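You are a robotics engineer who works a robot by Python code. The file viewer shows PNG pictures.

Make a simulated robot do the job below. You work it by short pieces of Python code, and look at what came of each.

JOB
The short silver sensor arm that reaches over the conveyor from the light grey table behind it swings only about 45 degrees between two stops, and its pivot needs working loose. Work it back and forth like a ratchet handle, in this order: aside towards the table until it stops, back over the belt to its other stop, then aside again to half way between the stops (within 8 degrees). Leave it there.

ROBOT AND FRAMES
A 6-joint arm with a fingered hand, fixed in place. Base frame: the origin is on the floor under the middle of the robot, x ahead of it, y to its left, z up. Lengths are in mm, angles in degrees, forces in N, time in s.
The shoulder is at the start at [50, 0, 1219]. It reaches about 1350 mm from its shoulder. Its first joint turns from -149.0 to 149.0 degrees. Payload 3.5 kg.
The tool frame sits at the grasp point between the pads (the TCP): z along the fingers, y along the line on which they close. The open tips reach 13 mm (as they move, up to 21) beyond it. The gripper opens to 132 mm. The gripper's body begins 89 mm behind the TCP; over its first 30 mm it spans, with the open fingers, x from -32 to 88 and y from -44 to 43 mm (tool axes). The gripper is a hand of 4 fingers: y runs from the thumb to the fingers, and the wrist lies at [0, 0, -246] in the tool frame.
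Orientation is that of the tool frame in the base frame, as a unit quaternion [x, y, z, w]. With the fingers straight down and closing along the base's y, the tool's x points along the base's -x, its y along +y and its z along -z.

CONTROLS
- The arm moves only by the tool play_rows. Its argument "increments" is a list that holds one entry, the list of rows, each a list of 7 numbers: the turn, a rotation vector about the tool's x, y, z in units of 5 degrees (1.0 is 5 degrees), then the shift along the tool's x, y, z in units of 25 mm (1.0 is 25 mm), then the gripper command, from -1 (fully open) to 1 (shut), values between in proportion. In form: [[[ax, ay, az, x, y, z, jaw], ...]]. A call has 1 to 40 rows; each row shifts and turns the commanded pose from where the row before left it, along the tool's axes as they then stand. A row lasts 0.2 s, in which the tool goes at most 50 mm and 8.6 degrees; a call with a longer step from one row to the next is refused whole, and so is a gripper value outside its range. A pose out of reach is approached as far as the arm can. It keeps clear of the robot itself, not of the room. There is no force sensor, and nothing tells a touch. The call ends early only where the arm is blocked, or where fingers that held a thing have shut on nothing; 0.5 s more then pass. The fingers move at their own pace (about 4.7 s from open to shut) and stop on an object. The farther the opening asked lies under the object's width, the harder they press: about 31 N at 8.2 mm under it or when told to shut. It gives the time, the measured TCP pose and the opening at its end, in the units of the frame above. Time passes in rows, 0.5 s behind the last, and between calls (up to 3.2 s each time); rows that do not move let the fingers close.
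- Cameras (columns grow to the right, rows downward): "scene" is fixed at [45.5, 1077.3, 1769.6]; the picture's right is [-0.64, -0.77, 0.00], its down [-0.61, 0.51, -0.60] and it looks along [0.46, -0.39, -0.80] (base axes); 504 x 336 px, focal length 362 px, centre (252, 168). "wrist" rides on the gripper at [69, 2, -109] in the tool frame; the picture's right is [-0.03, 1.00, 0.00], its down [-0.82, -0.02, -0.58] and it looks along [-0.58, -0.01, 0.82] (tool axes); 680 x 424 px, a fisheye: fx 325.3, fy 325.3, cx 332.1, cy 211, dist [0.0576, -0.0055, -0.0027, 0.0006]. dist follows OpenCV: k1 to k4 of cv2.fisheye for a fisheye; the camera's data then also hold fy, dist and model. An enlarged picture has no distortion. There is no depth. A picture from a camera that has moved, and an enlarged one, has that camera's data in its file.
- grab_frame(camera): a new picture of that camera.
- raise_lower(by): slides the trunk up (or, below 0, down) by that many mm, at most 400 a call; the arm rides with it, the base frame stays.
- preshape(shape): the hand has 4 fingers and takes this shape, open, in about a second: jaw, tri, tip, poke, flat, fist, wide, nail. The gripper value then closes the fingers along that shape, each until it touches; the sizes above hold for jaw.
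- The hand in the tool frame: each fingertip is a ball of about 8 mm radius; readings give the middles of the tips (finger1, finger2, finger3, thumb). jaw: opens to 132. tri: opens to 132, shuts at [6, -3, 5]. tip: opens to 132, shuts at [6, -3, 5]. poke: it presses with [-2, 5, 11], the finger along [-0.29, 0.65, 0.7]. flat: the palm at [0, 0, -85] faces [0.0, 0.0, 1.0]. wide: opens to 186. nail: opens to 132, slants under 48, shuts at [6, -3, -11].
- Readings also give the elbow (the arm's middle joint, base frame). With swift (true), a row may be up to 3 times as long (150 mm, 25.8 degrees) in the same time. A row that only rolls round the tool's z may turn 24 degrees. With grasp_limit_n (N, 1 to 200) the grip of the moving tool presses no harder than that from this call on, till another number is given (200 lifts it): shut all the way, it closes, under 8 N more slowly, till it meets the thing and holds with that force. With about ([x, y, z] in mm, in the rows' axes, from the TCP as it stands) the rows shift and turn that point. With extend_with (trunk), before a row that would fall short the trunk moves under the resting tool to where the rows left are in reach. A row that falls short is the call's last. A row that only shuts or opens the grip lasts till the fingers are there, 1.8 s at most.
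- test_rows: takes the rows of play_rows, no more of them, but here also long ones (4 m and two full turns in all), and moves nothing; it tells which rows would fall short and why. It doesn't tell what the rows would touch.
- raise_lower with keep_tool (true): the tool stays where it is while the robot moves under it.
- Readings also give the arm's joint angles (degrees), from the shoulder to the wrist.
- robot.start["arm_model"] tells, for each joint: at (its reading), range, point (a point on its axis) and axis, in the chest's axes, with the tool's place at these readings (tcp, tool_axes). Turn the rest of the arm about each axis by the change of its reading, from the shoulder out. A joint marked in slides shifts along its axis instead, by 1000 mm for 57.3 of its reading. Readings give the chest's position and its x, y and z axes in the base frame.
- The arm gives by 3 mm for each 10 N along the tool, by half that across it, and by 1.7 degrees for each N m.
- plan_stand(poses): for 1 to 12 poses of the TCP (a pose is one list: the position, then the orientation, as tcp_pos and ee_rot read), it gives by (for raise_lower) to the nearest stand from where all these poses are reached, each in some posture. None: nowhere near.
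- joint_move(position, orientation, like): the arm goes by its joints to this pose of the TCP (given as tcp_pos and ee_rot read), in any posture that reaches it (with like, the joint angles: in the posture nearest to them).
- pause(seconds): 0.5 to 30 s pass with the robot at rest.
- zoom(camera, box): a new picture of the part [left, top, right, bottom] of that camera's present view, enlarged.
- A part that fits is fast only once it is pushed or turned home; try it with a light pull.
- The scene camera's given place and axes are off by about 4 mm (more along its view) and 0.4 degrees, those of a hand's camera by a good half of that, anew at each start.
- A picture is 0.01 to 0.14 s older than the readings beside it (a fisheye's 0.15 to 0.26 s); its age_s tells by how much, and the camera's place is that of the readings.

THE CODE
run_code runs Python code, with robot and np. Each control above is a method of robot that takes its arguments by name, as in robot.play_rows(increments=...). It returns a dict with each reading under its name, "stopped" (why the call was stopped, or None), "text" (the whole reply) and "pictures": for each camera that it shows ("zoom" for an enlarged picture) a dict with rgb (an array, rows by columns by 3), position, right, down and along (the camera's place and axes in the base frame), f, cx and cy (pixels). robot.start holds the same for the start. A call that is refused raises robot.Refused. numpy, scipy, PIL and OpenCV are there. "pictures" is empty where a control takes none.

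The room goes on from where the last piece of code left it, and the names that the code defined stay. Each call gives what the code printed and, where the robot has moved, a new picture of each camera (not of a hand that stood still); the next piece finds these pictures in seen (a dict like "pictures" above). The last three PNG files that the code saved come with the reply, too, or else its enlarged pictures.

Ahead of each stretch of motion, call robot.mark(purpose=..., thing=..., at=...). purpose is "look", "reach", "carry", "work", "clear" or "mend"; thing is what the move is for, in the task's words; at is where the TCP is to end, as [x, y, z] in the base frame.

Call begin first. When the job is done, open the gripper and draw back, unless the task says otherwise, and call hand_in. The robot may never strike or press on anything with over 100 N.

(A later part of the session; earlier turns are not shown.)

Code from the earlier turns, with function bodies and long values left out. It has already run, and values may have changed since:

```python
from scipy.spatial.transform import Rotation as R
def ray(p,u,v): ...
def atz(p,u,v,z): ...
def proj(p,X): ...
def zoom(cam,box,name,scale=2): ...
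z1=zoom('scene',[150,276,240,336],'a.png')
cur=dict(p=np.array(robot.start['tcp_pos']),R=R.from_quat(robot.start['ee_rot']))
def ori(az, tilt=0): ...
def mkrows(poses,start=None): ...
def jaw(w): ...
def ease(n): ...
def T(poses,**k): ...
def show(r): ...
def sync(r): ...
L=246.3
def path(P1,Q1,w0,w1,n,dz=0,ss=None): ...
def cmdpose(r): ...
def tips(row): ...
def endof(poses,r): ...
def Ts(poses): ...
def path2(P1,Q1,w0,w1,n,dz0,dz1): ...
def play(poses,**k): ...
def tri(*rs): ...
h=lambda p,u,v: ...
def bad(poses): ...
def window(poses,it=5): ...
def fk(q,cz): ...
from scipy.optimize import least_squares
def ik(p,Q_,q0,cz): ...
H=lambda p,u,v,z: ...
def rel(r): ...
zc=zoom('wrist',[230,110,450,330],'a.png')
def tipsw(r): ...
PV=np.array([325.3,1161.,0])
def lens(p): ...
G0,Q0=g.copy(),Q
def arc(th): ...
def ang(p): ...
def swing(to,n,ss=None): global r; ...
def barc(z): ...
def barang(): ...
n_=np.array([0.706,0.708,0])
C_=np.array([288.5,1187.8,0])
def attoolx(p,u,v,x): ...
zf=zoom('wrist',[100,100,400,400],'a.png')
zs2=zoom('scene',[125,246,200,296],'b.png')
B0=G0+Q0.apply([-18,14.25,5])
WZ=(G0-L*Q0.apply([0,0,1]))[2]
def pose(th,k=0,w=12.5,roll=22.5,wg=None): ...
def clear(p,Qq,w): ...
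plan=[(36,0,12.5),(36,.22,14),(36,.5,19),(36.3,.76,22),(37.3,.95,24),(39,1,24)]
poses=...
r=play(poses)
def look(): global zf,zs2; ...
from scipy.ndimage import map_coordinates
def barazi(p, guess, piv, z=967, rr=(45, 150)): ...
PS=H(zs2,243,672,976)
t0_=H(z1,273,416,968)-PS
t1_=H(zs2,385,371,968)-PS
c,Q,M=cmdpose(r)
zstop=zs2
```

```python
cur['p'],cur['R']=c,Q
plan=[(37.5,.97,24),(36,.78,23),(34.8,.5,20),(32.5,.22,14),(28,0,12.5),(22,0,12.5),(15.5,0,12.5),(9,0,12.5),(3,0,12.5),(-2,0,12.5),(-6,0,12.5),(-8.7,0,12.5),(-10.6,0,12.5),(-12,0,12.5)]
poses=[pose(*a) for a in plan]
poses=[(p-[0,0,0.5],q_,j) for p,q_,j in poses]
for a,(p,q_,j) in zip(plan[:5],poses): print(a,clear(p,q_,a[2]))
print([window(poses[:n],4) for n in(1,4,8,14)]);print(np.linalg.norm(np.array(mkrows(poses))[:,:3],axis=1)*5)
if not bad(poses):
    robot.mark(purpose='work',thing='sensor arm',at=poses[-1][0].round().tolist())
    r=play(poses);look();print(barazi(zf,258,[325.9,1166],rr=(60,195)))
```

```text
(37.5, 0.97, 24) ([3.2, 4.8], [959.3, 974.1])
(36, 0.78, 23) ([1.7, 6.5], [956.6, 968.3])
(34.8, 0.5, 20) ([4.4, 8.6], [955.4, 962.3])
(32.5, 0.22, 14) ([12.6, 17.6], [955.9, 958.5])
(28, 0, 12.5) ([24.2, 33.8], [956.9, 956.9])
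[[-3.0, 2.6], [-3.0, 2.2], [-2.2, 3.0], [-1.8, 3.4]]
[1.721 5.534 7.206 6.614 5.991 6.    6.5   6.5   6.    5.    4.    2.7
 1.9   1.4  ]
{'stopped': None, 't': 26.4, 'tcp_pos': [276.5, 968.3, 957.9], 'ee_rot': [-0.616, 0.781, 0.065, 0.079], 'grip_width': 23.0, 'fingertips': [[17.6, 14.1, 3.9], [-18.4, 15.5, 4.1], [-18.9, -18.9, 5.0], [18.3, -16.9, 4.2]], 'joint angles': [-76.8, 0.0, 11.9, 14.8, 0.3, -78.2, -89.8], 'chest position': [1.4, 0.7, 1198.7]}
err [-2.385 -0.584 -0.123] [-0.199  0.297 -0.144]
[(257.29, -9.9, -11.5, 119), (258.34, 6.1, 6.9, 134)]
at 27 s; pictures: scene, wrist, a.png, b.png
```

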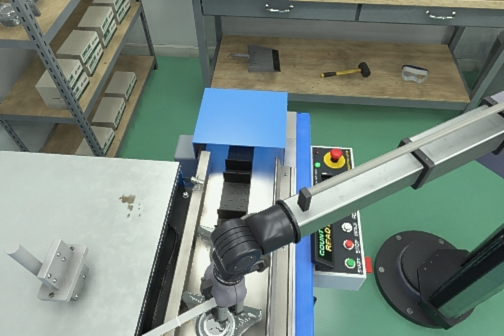

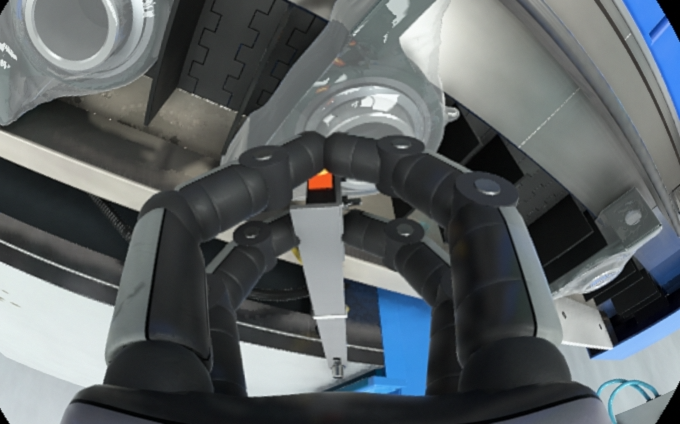

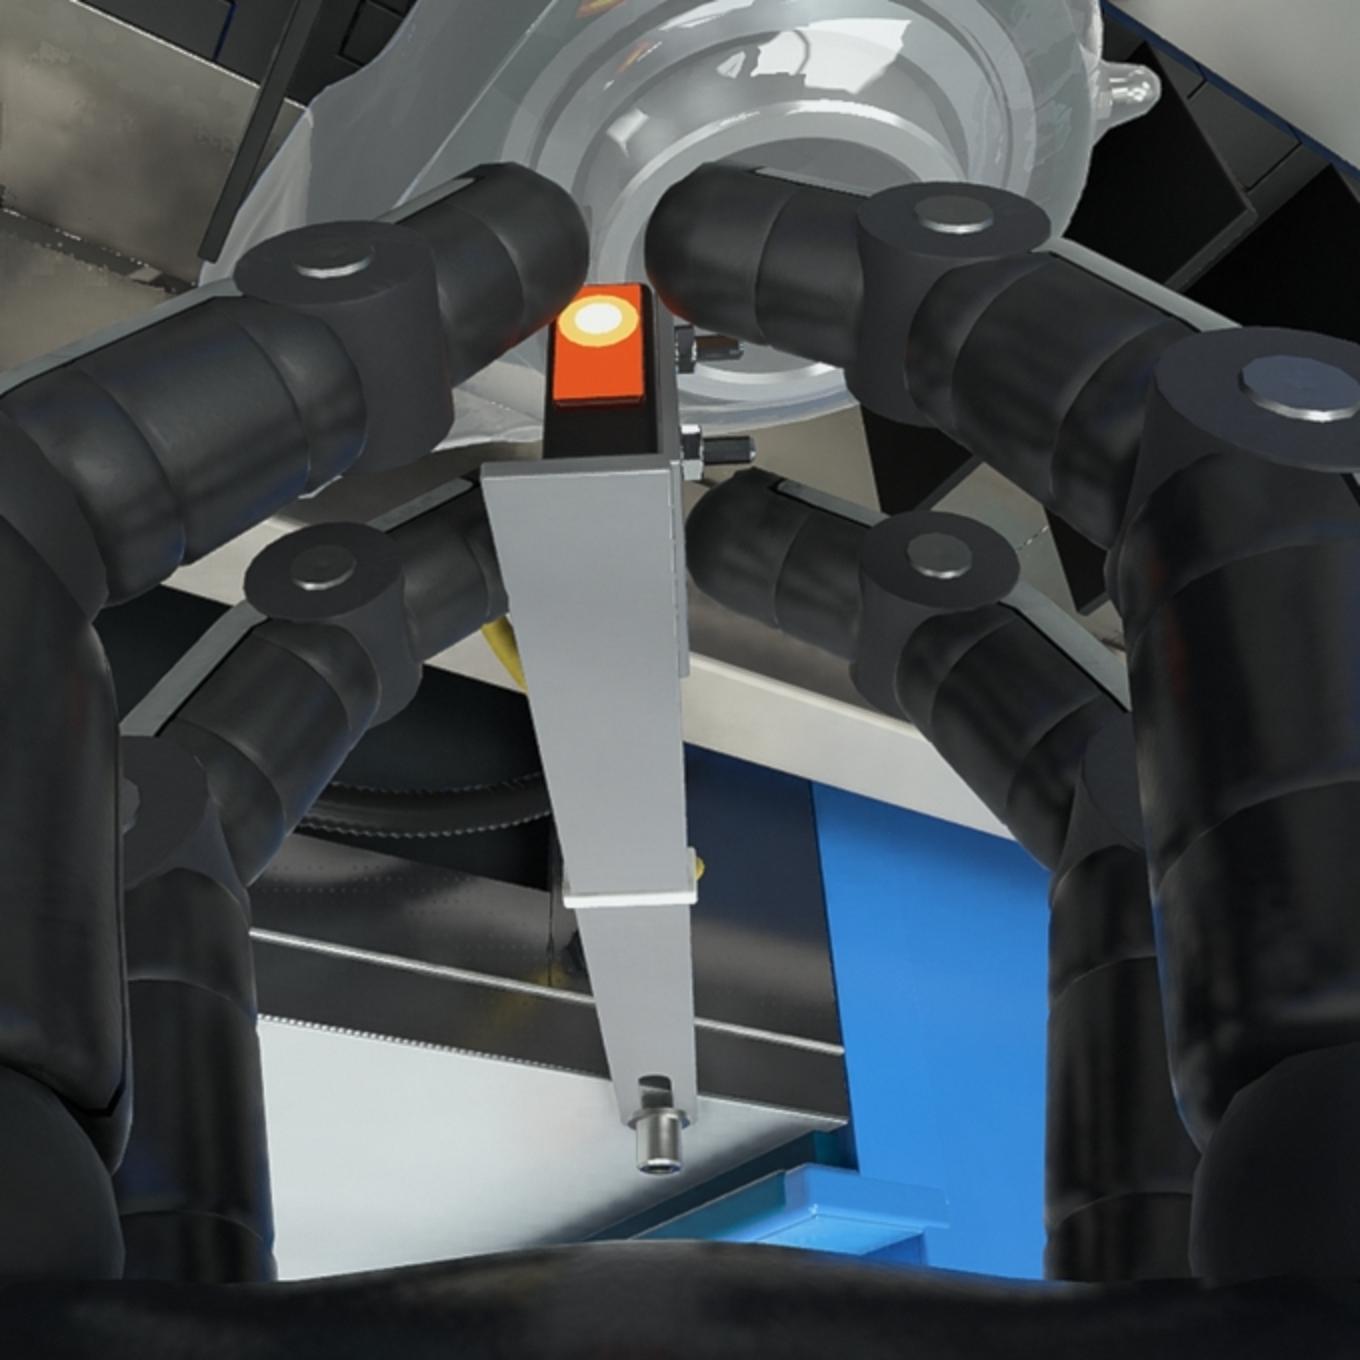

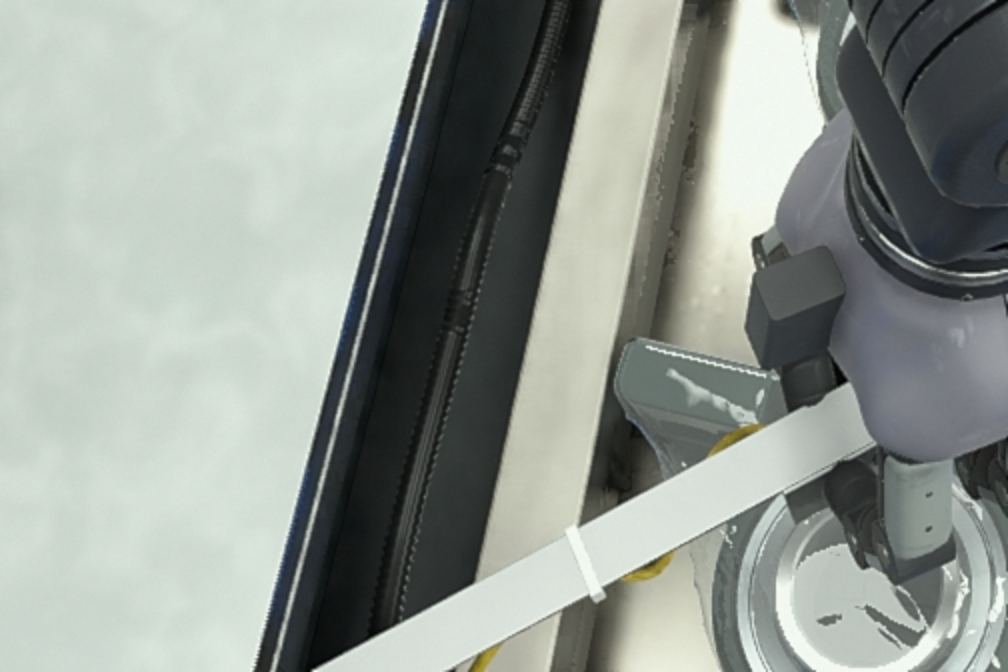

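```python
g_=robot.grab_frame(camera='wrist');print(g_['text'])
look();print(barazi(zf,258,[325.9,1166],rr=(60,195)))
PS=[317,1172]
for n,p,gs,rr in(('start',z1,268.7,(75,195)),('aside',zstop,303.4,(45,160)),('now',zs2,258,(45,170))): print(n,barazi(p,gs,PS,rr=rr))
```

```text
taken
[(257.6, -9.8, -10.7, 119), (258.74, 6.1, 7.8, 133)]
start [(269.52, -7.3, -5.5, 59), (268.84, 15.2, 15.5, 67)]
aside [(305.76, -10.0, -4.6, 55), (303.52, 15.7, 16.0, 21)]
now [(258.23, -9.6, -9.1, 61), (258.69, 15.0, 16.5, 23)]
at 27 s; pictures: a.png, b.png
```

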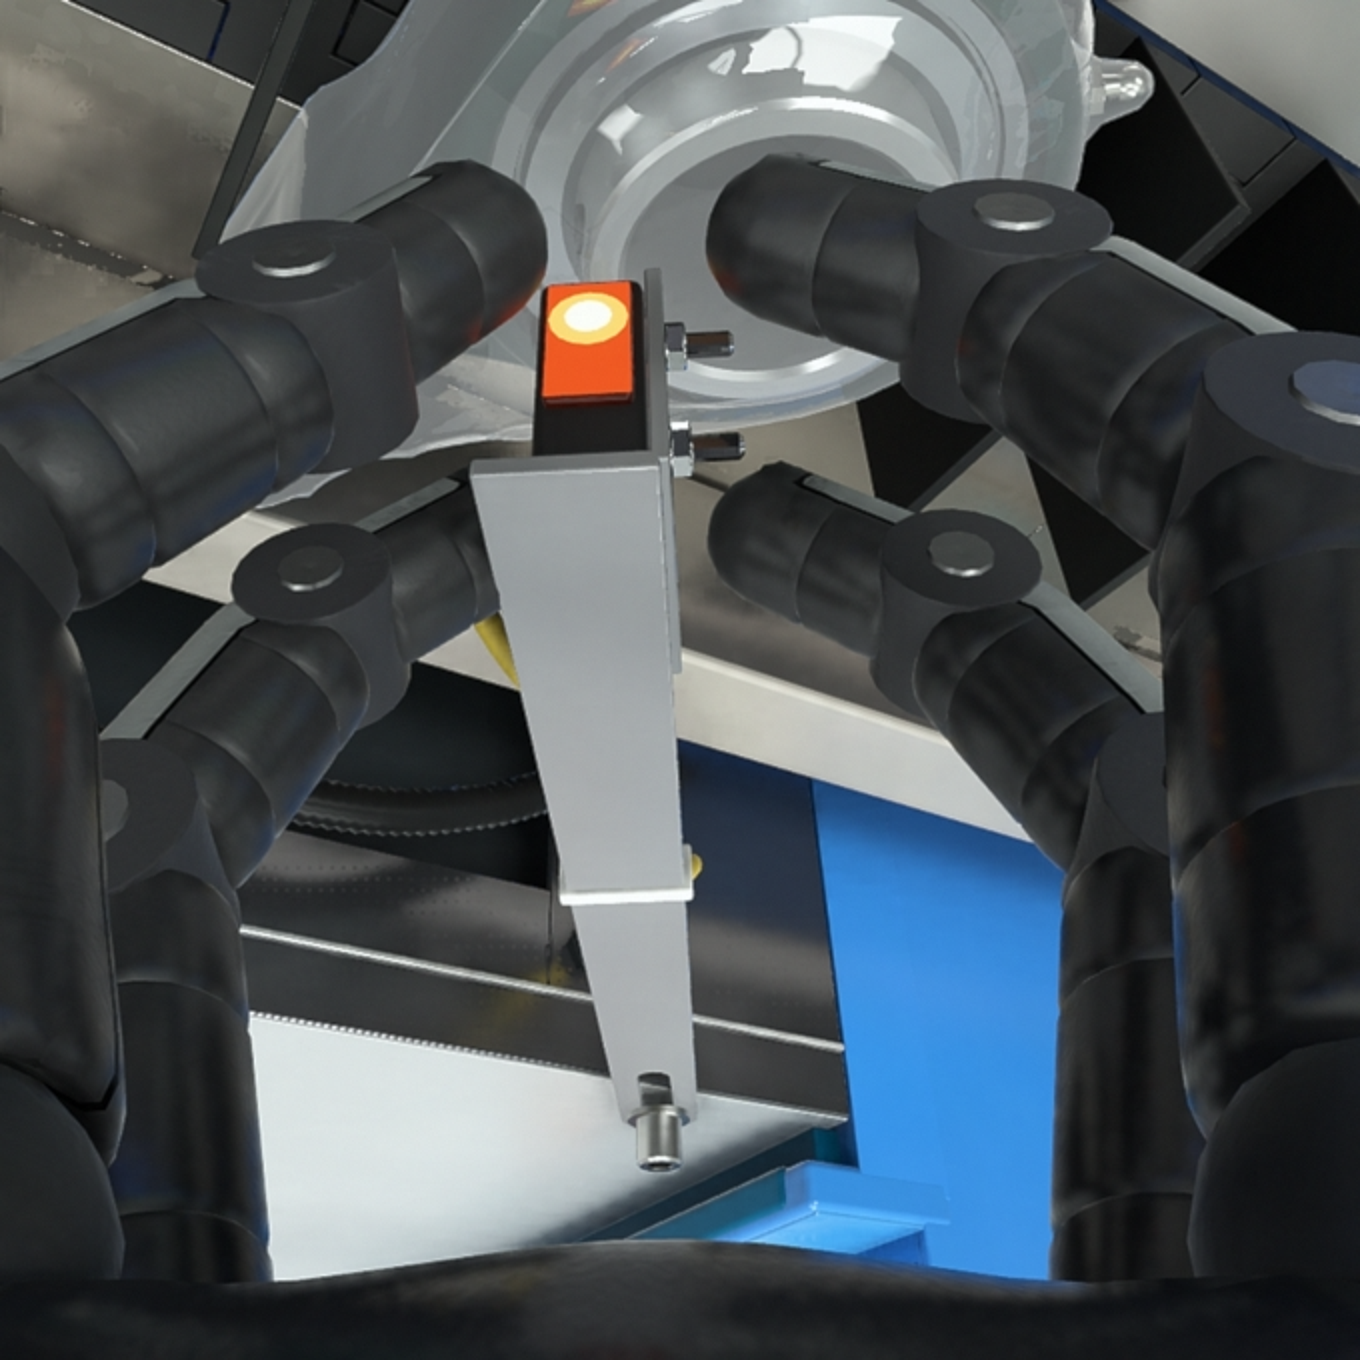

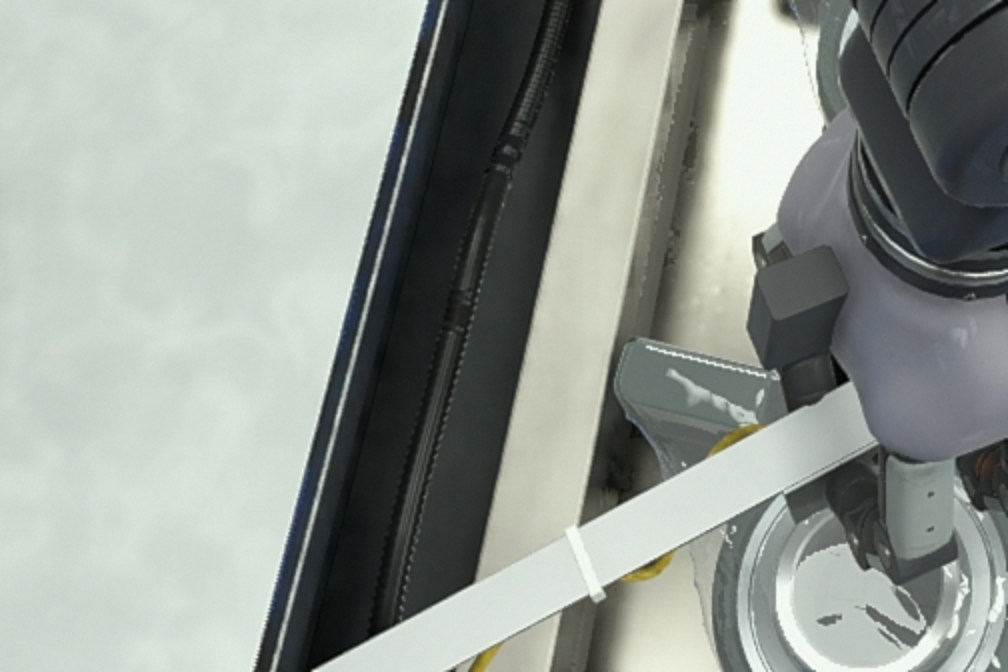

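```python
c,Q,M=cmdpose(r);print('cmd drift',c-cur['p'],(Q*cur['R'].inv()).as_rotvec(degrees=True))
if np.linalg.norm(c-cur['p'])>3: cur['p'],cur['R']=c,Q
poses=[pose(-12+24.7*s) for s in ease(8)]
poses=[(p-[0,0,0.5],q_,j) for p,q_,j in poses]
print([window(poses[:n],4) for n in(1,8)])
if not bad(poses):
    robot.mark(purpose='work',thing='sensor arm',at=poses[-1][0].round().tolist())
    r=play(poses);look();print(barazi(zf,280.7,[325.9,1166],rr=(60,195)),barazi(zs2,281,[320,1172],rr=(45,170)))
```

```text
cmd drift [ 0.155 -1.148  2.526] [0.004 0.002 0.005]
[[-2.2, 3.0], [-1.8, 3.4]]
{'stopped': None, 't': 29.5, 'tcp_pos': [360.4, 968.2, 957.4], 'ee_rot': [0.771, -0.629, -0.08, -0.062], 'grip_width': 18.3, 'fingertips': [[19.3, 3.9, -0.1], [-18.2, 15.8, 3.6], [-17.9, -12.1, 3.3], [18.6, -9.5, 1.7]], 'joint angles': [-70.7, 0.0, 12.7, 15.5, 6.2, -80.2, -121.3], 'chest position': [1.1, 1.0, 1199.2]}
err [-3.011  1.135 -0.623] [-0.441  0.207  0.217]
[(279.04, -9.0, -12.8, 109), (279.59, 7.9, 5.3, 132)] [(279.1, -4.6, -8.9, 121), (279.7, 12.6, 9.6, 104)]
at 30 s; pictures: scene, wrist, a.png, b.png
```

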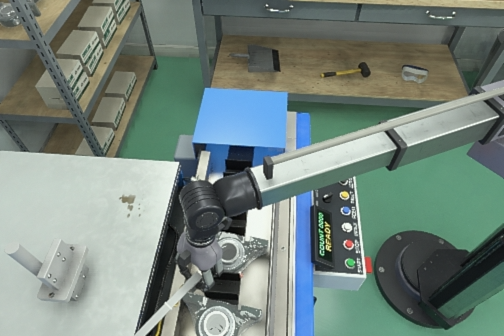

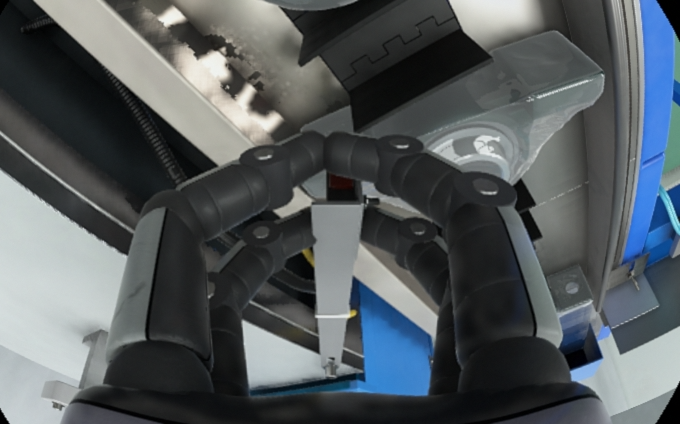

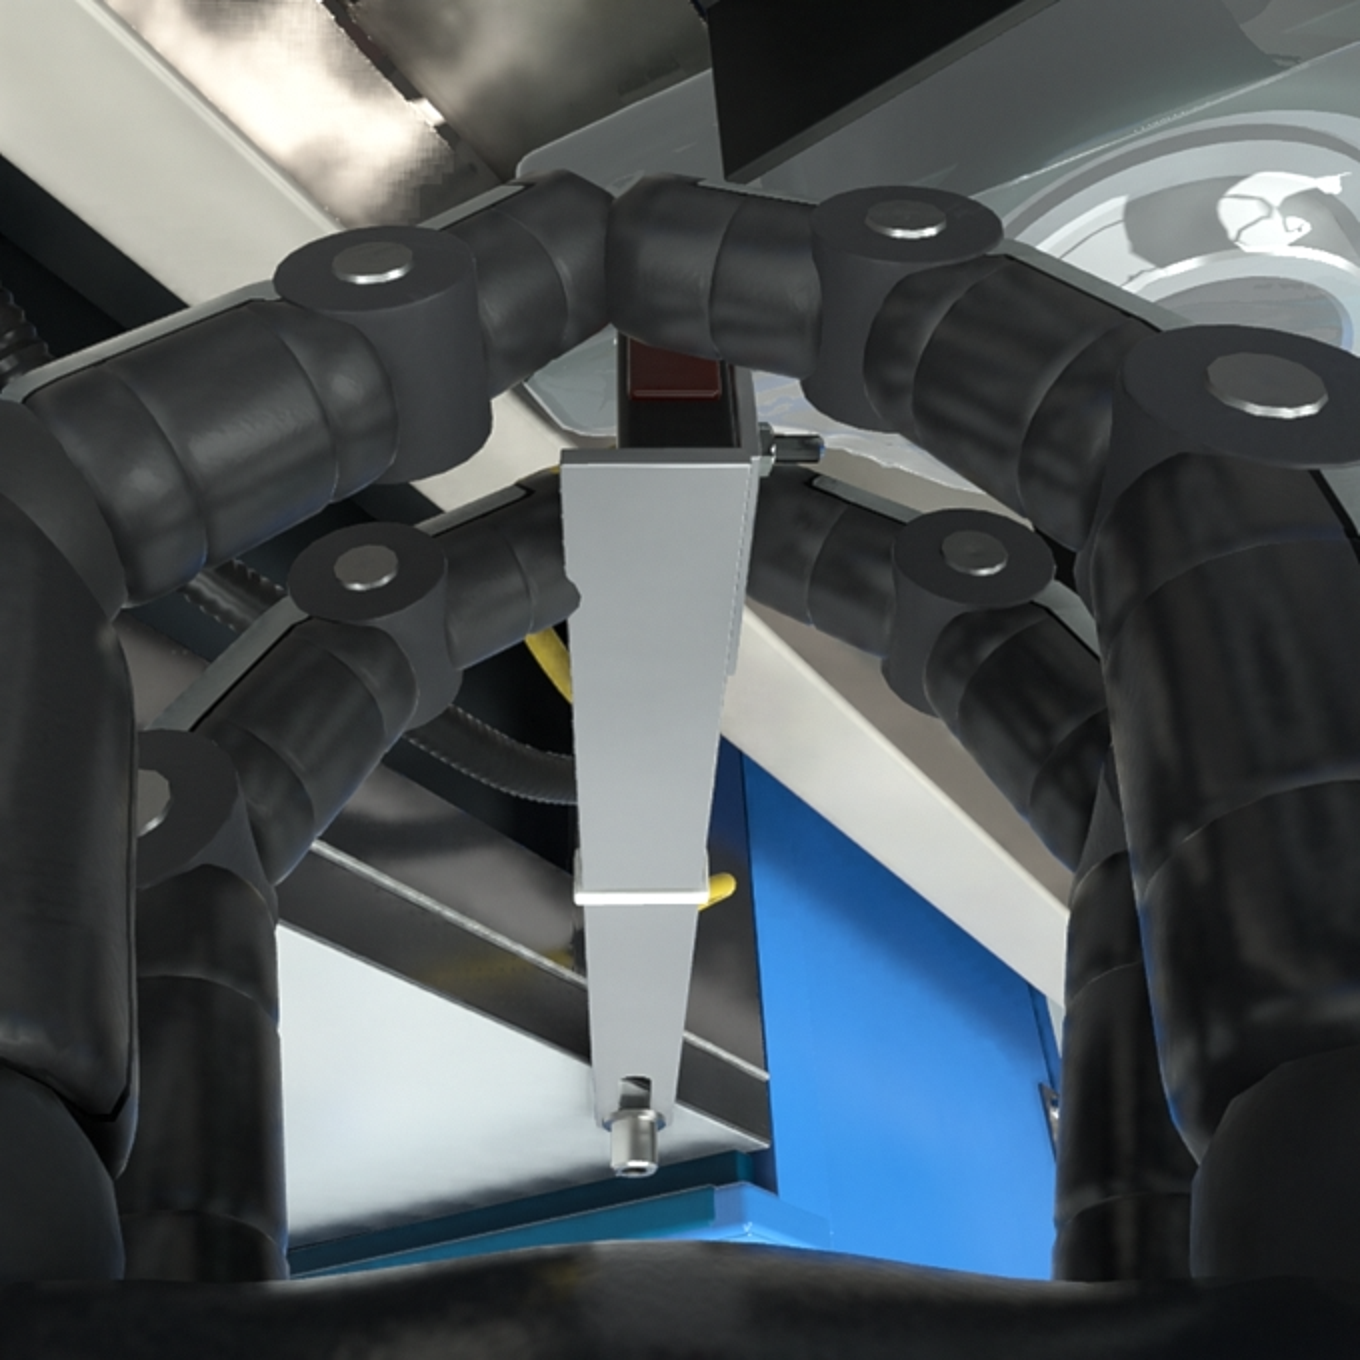

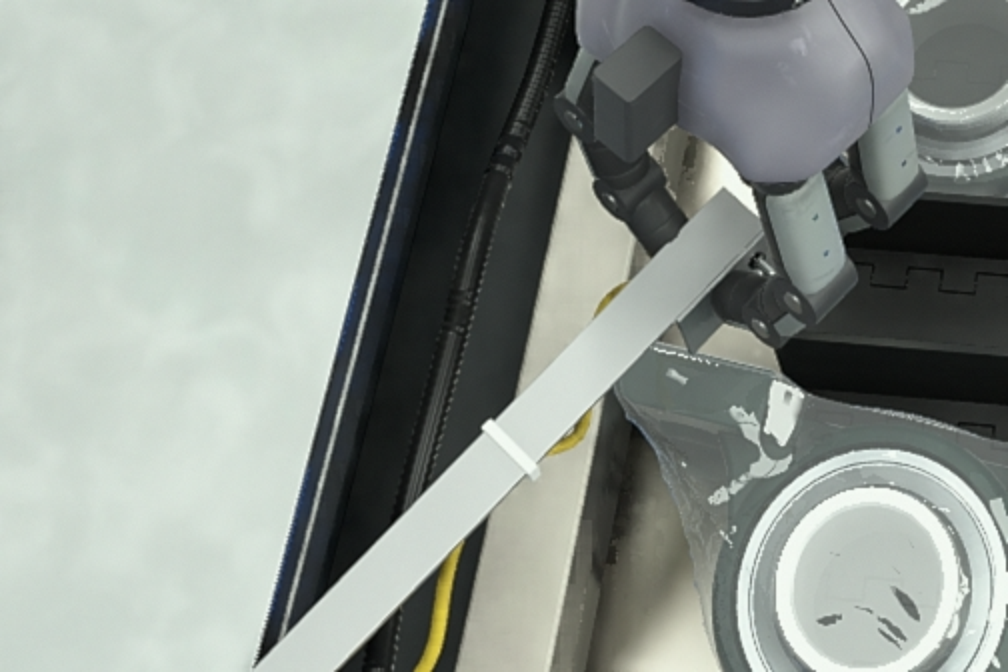

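```python
robot.mark(purpose='clear',thing='sensor arm',at=[330,865,1048])
r=robot.play_rows(increments=[[[0,0,0,0,0,0,-1]]]);show(r)
assert r['grip_width']>45
r=robot.raise_lower(by=90);show(r);sync(r)
c,Q,M=cmdpose(r);cur['p'],cur['R']=c,Q
poses=[(c+np.array([-33,-103,-0.4])*s,Q,-1) for s in ease(6)]
print(window(poses,4))
r=play(poses)
look();print(barazi(zs2,280,[320,1172],rr=(45,170)))
_=zoom('scene',[160,130,400,290],'c.png')
```

```text
{'stopped': None, 't': 30.6, 'tcp_pos': [361.3, 967.1, 957.7], 'ee_rot': [0.77, -0.629, -0.08, -0.067], 'grip_width': 131.8, 'fingertips': [[17.2, 73.0, 6.0], [-17.5, 73.7, 4.9], [-18.5, -74.0, 5.0], [17.3, -73.5, 5.2]], 'joint angles': [-70.7, 0.0, 12.7, 15.5, 6.0, -79.8, -121.3], 'chest position': [1.2, 0.5, 1199.2]}
{'stopped': None, 't': 32.3, 'tcp_pos': [361.4, 967.4, 1048.7], 'ee_rot': [0.77, -0.629, -0.079, -0.066], 'grip_width': 132.1, 'fingertips': [[17.2, 73.0, 6.0], [-17.5, 73.7, 4.9], [-18.5, -74.0, 5.0], [17.3, -73.5, 5.2]], 'joint angles': [-70.7, 0.0, 12.7, 15.5, 6.0, -79.8, -121.3], 'chest position': [0.5, -0.3, 1290.2]}
[-1.4, 3.8]
{'stopped': None, 't': 33.9, 'tcp_pos': [328.1, 864.2, 1049.9], 'ee_rot': [0.77, -0.629, -0.08, -0.067], 'grip_width': 132.1, 'fingertips': [[17.2, 73.0, 6.0], [-17.5, 73.7, 4.9], [-18.5, -74.0, 5.0], [17.3, -73.5, 5.2]], 'joint angles': [-70.5, 0.0, 9.6, 12.4, 6.1, -79.7, -121.5], 'chest position': [0.5, -0.5, 1290.2]}
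err [-1.242  0.299  1.552] [ 0.011 -0.124  0.079]
[(279.2, -4.6, -6.4, 120), (279.71, 12.6, 12.0, 102)]
at 34 s; pictures: scene, wrist, a.png, b.png, c.png
```

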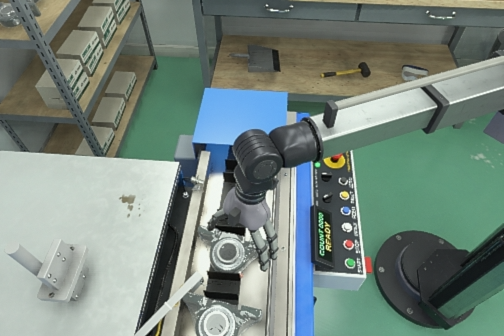

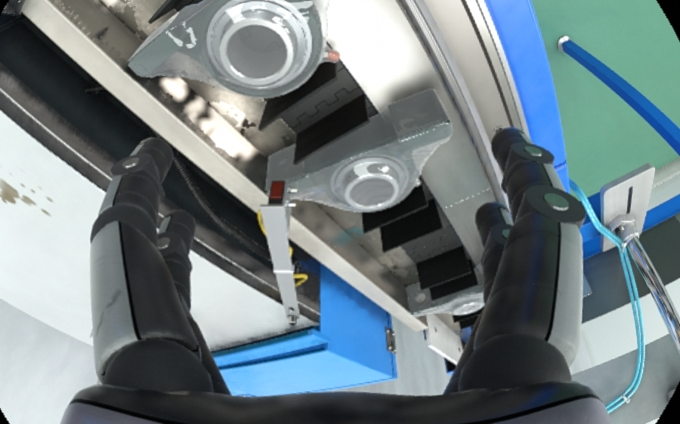

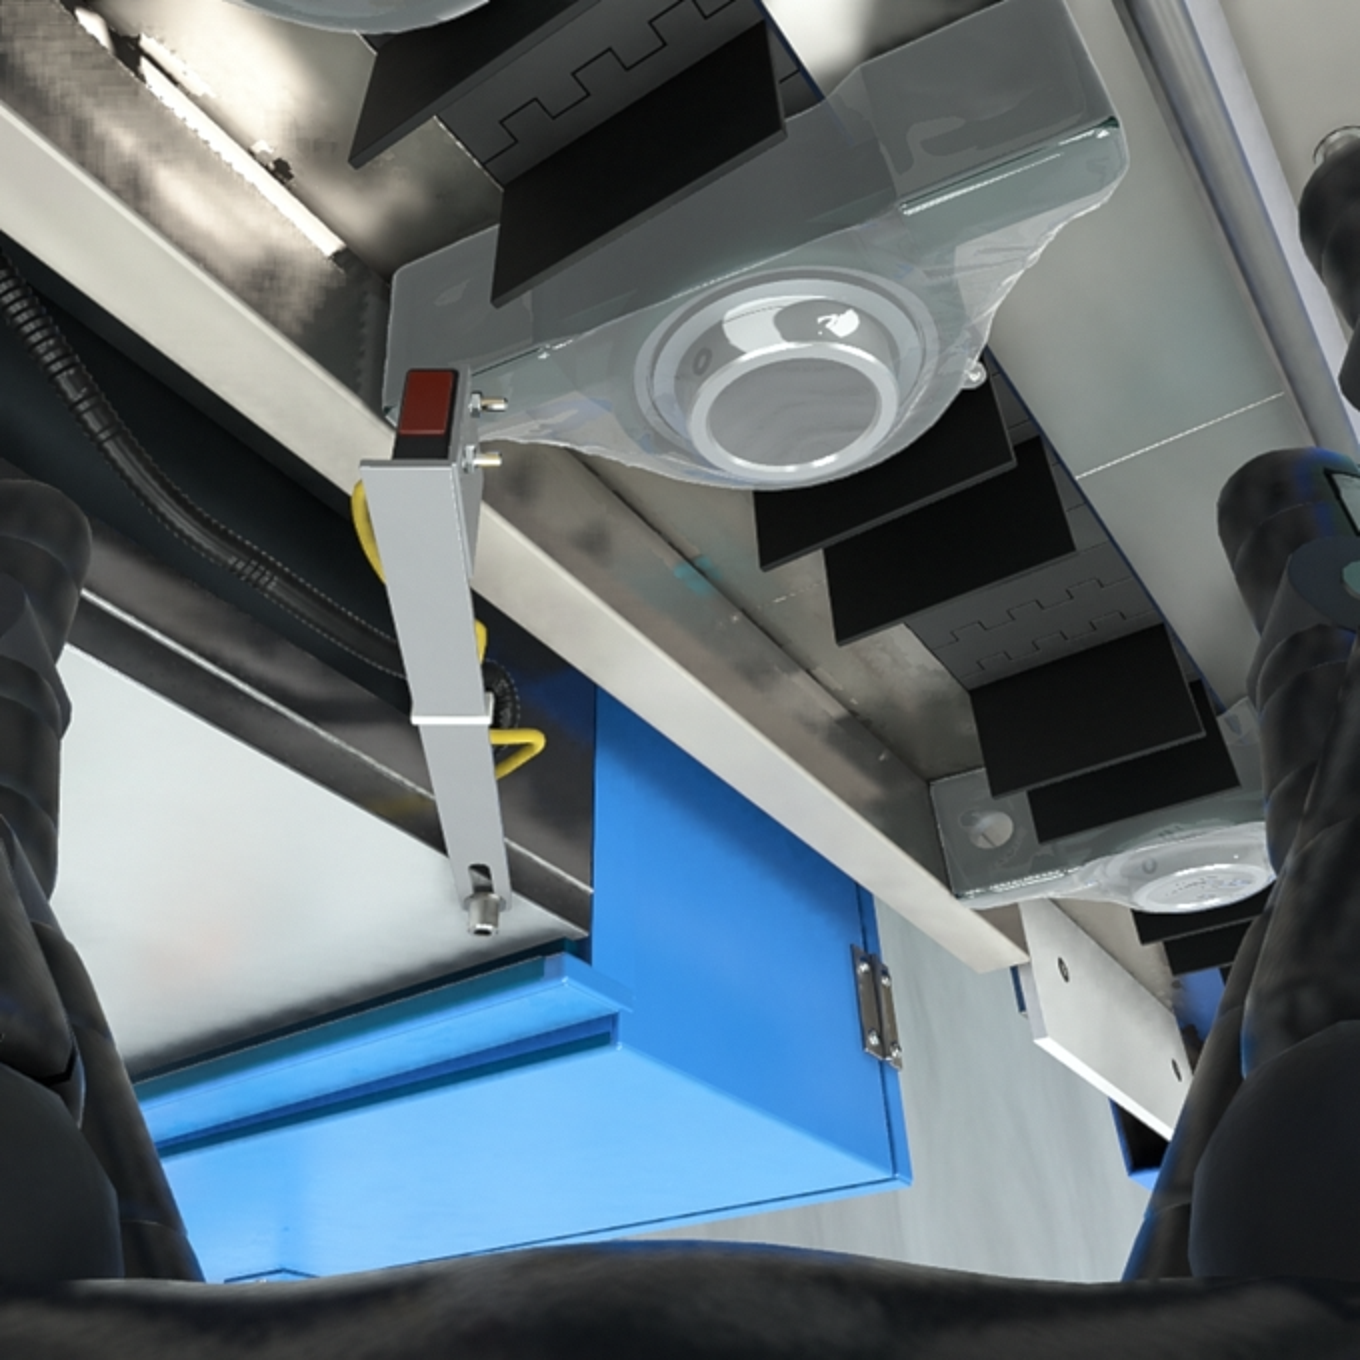

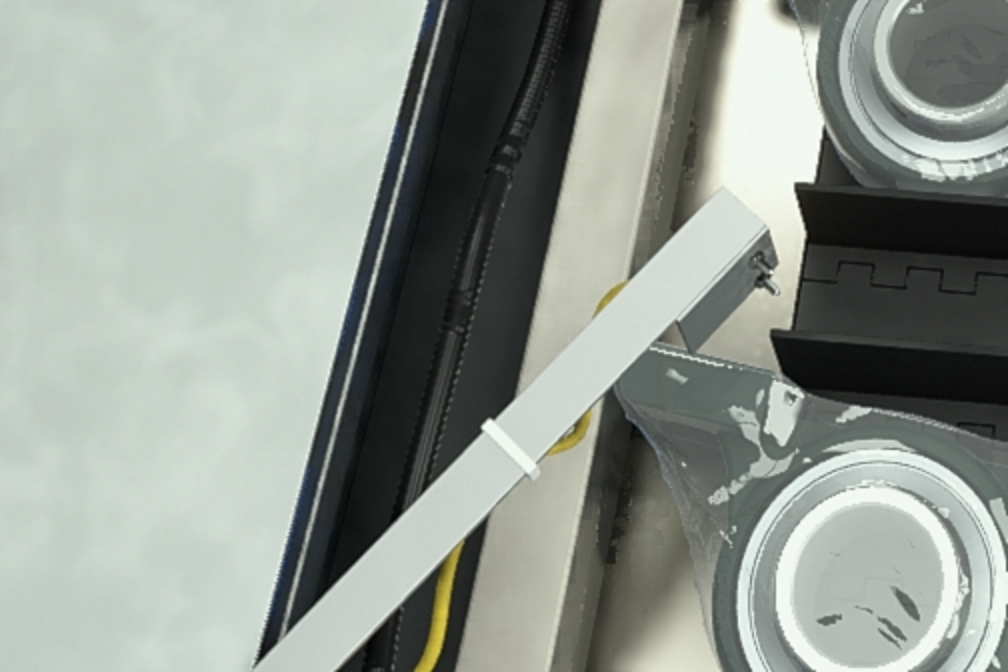

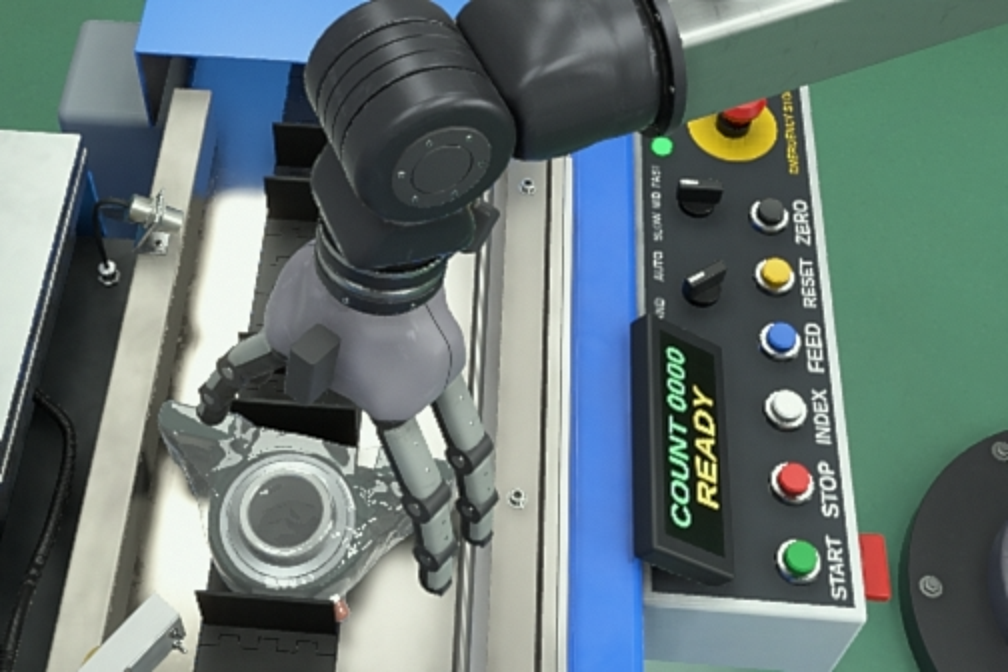

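Request:
hand_in()

```text
Handed in.
```

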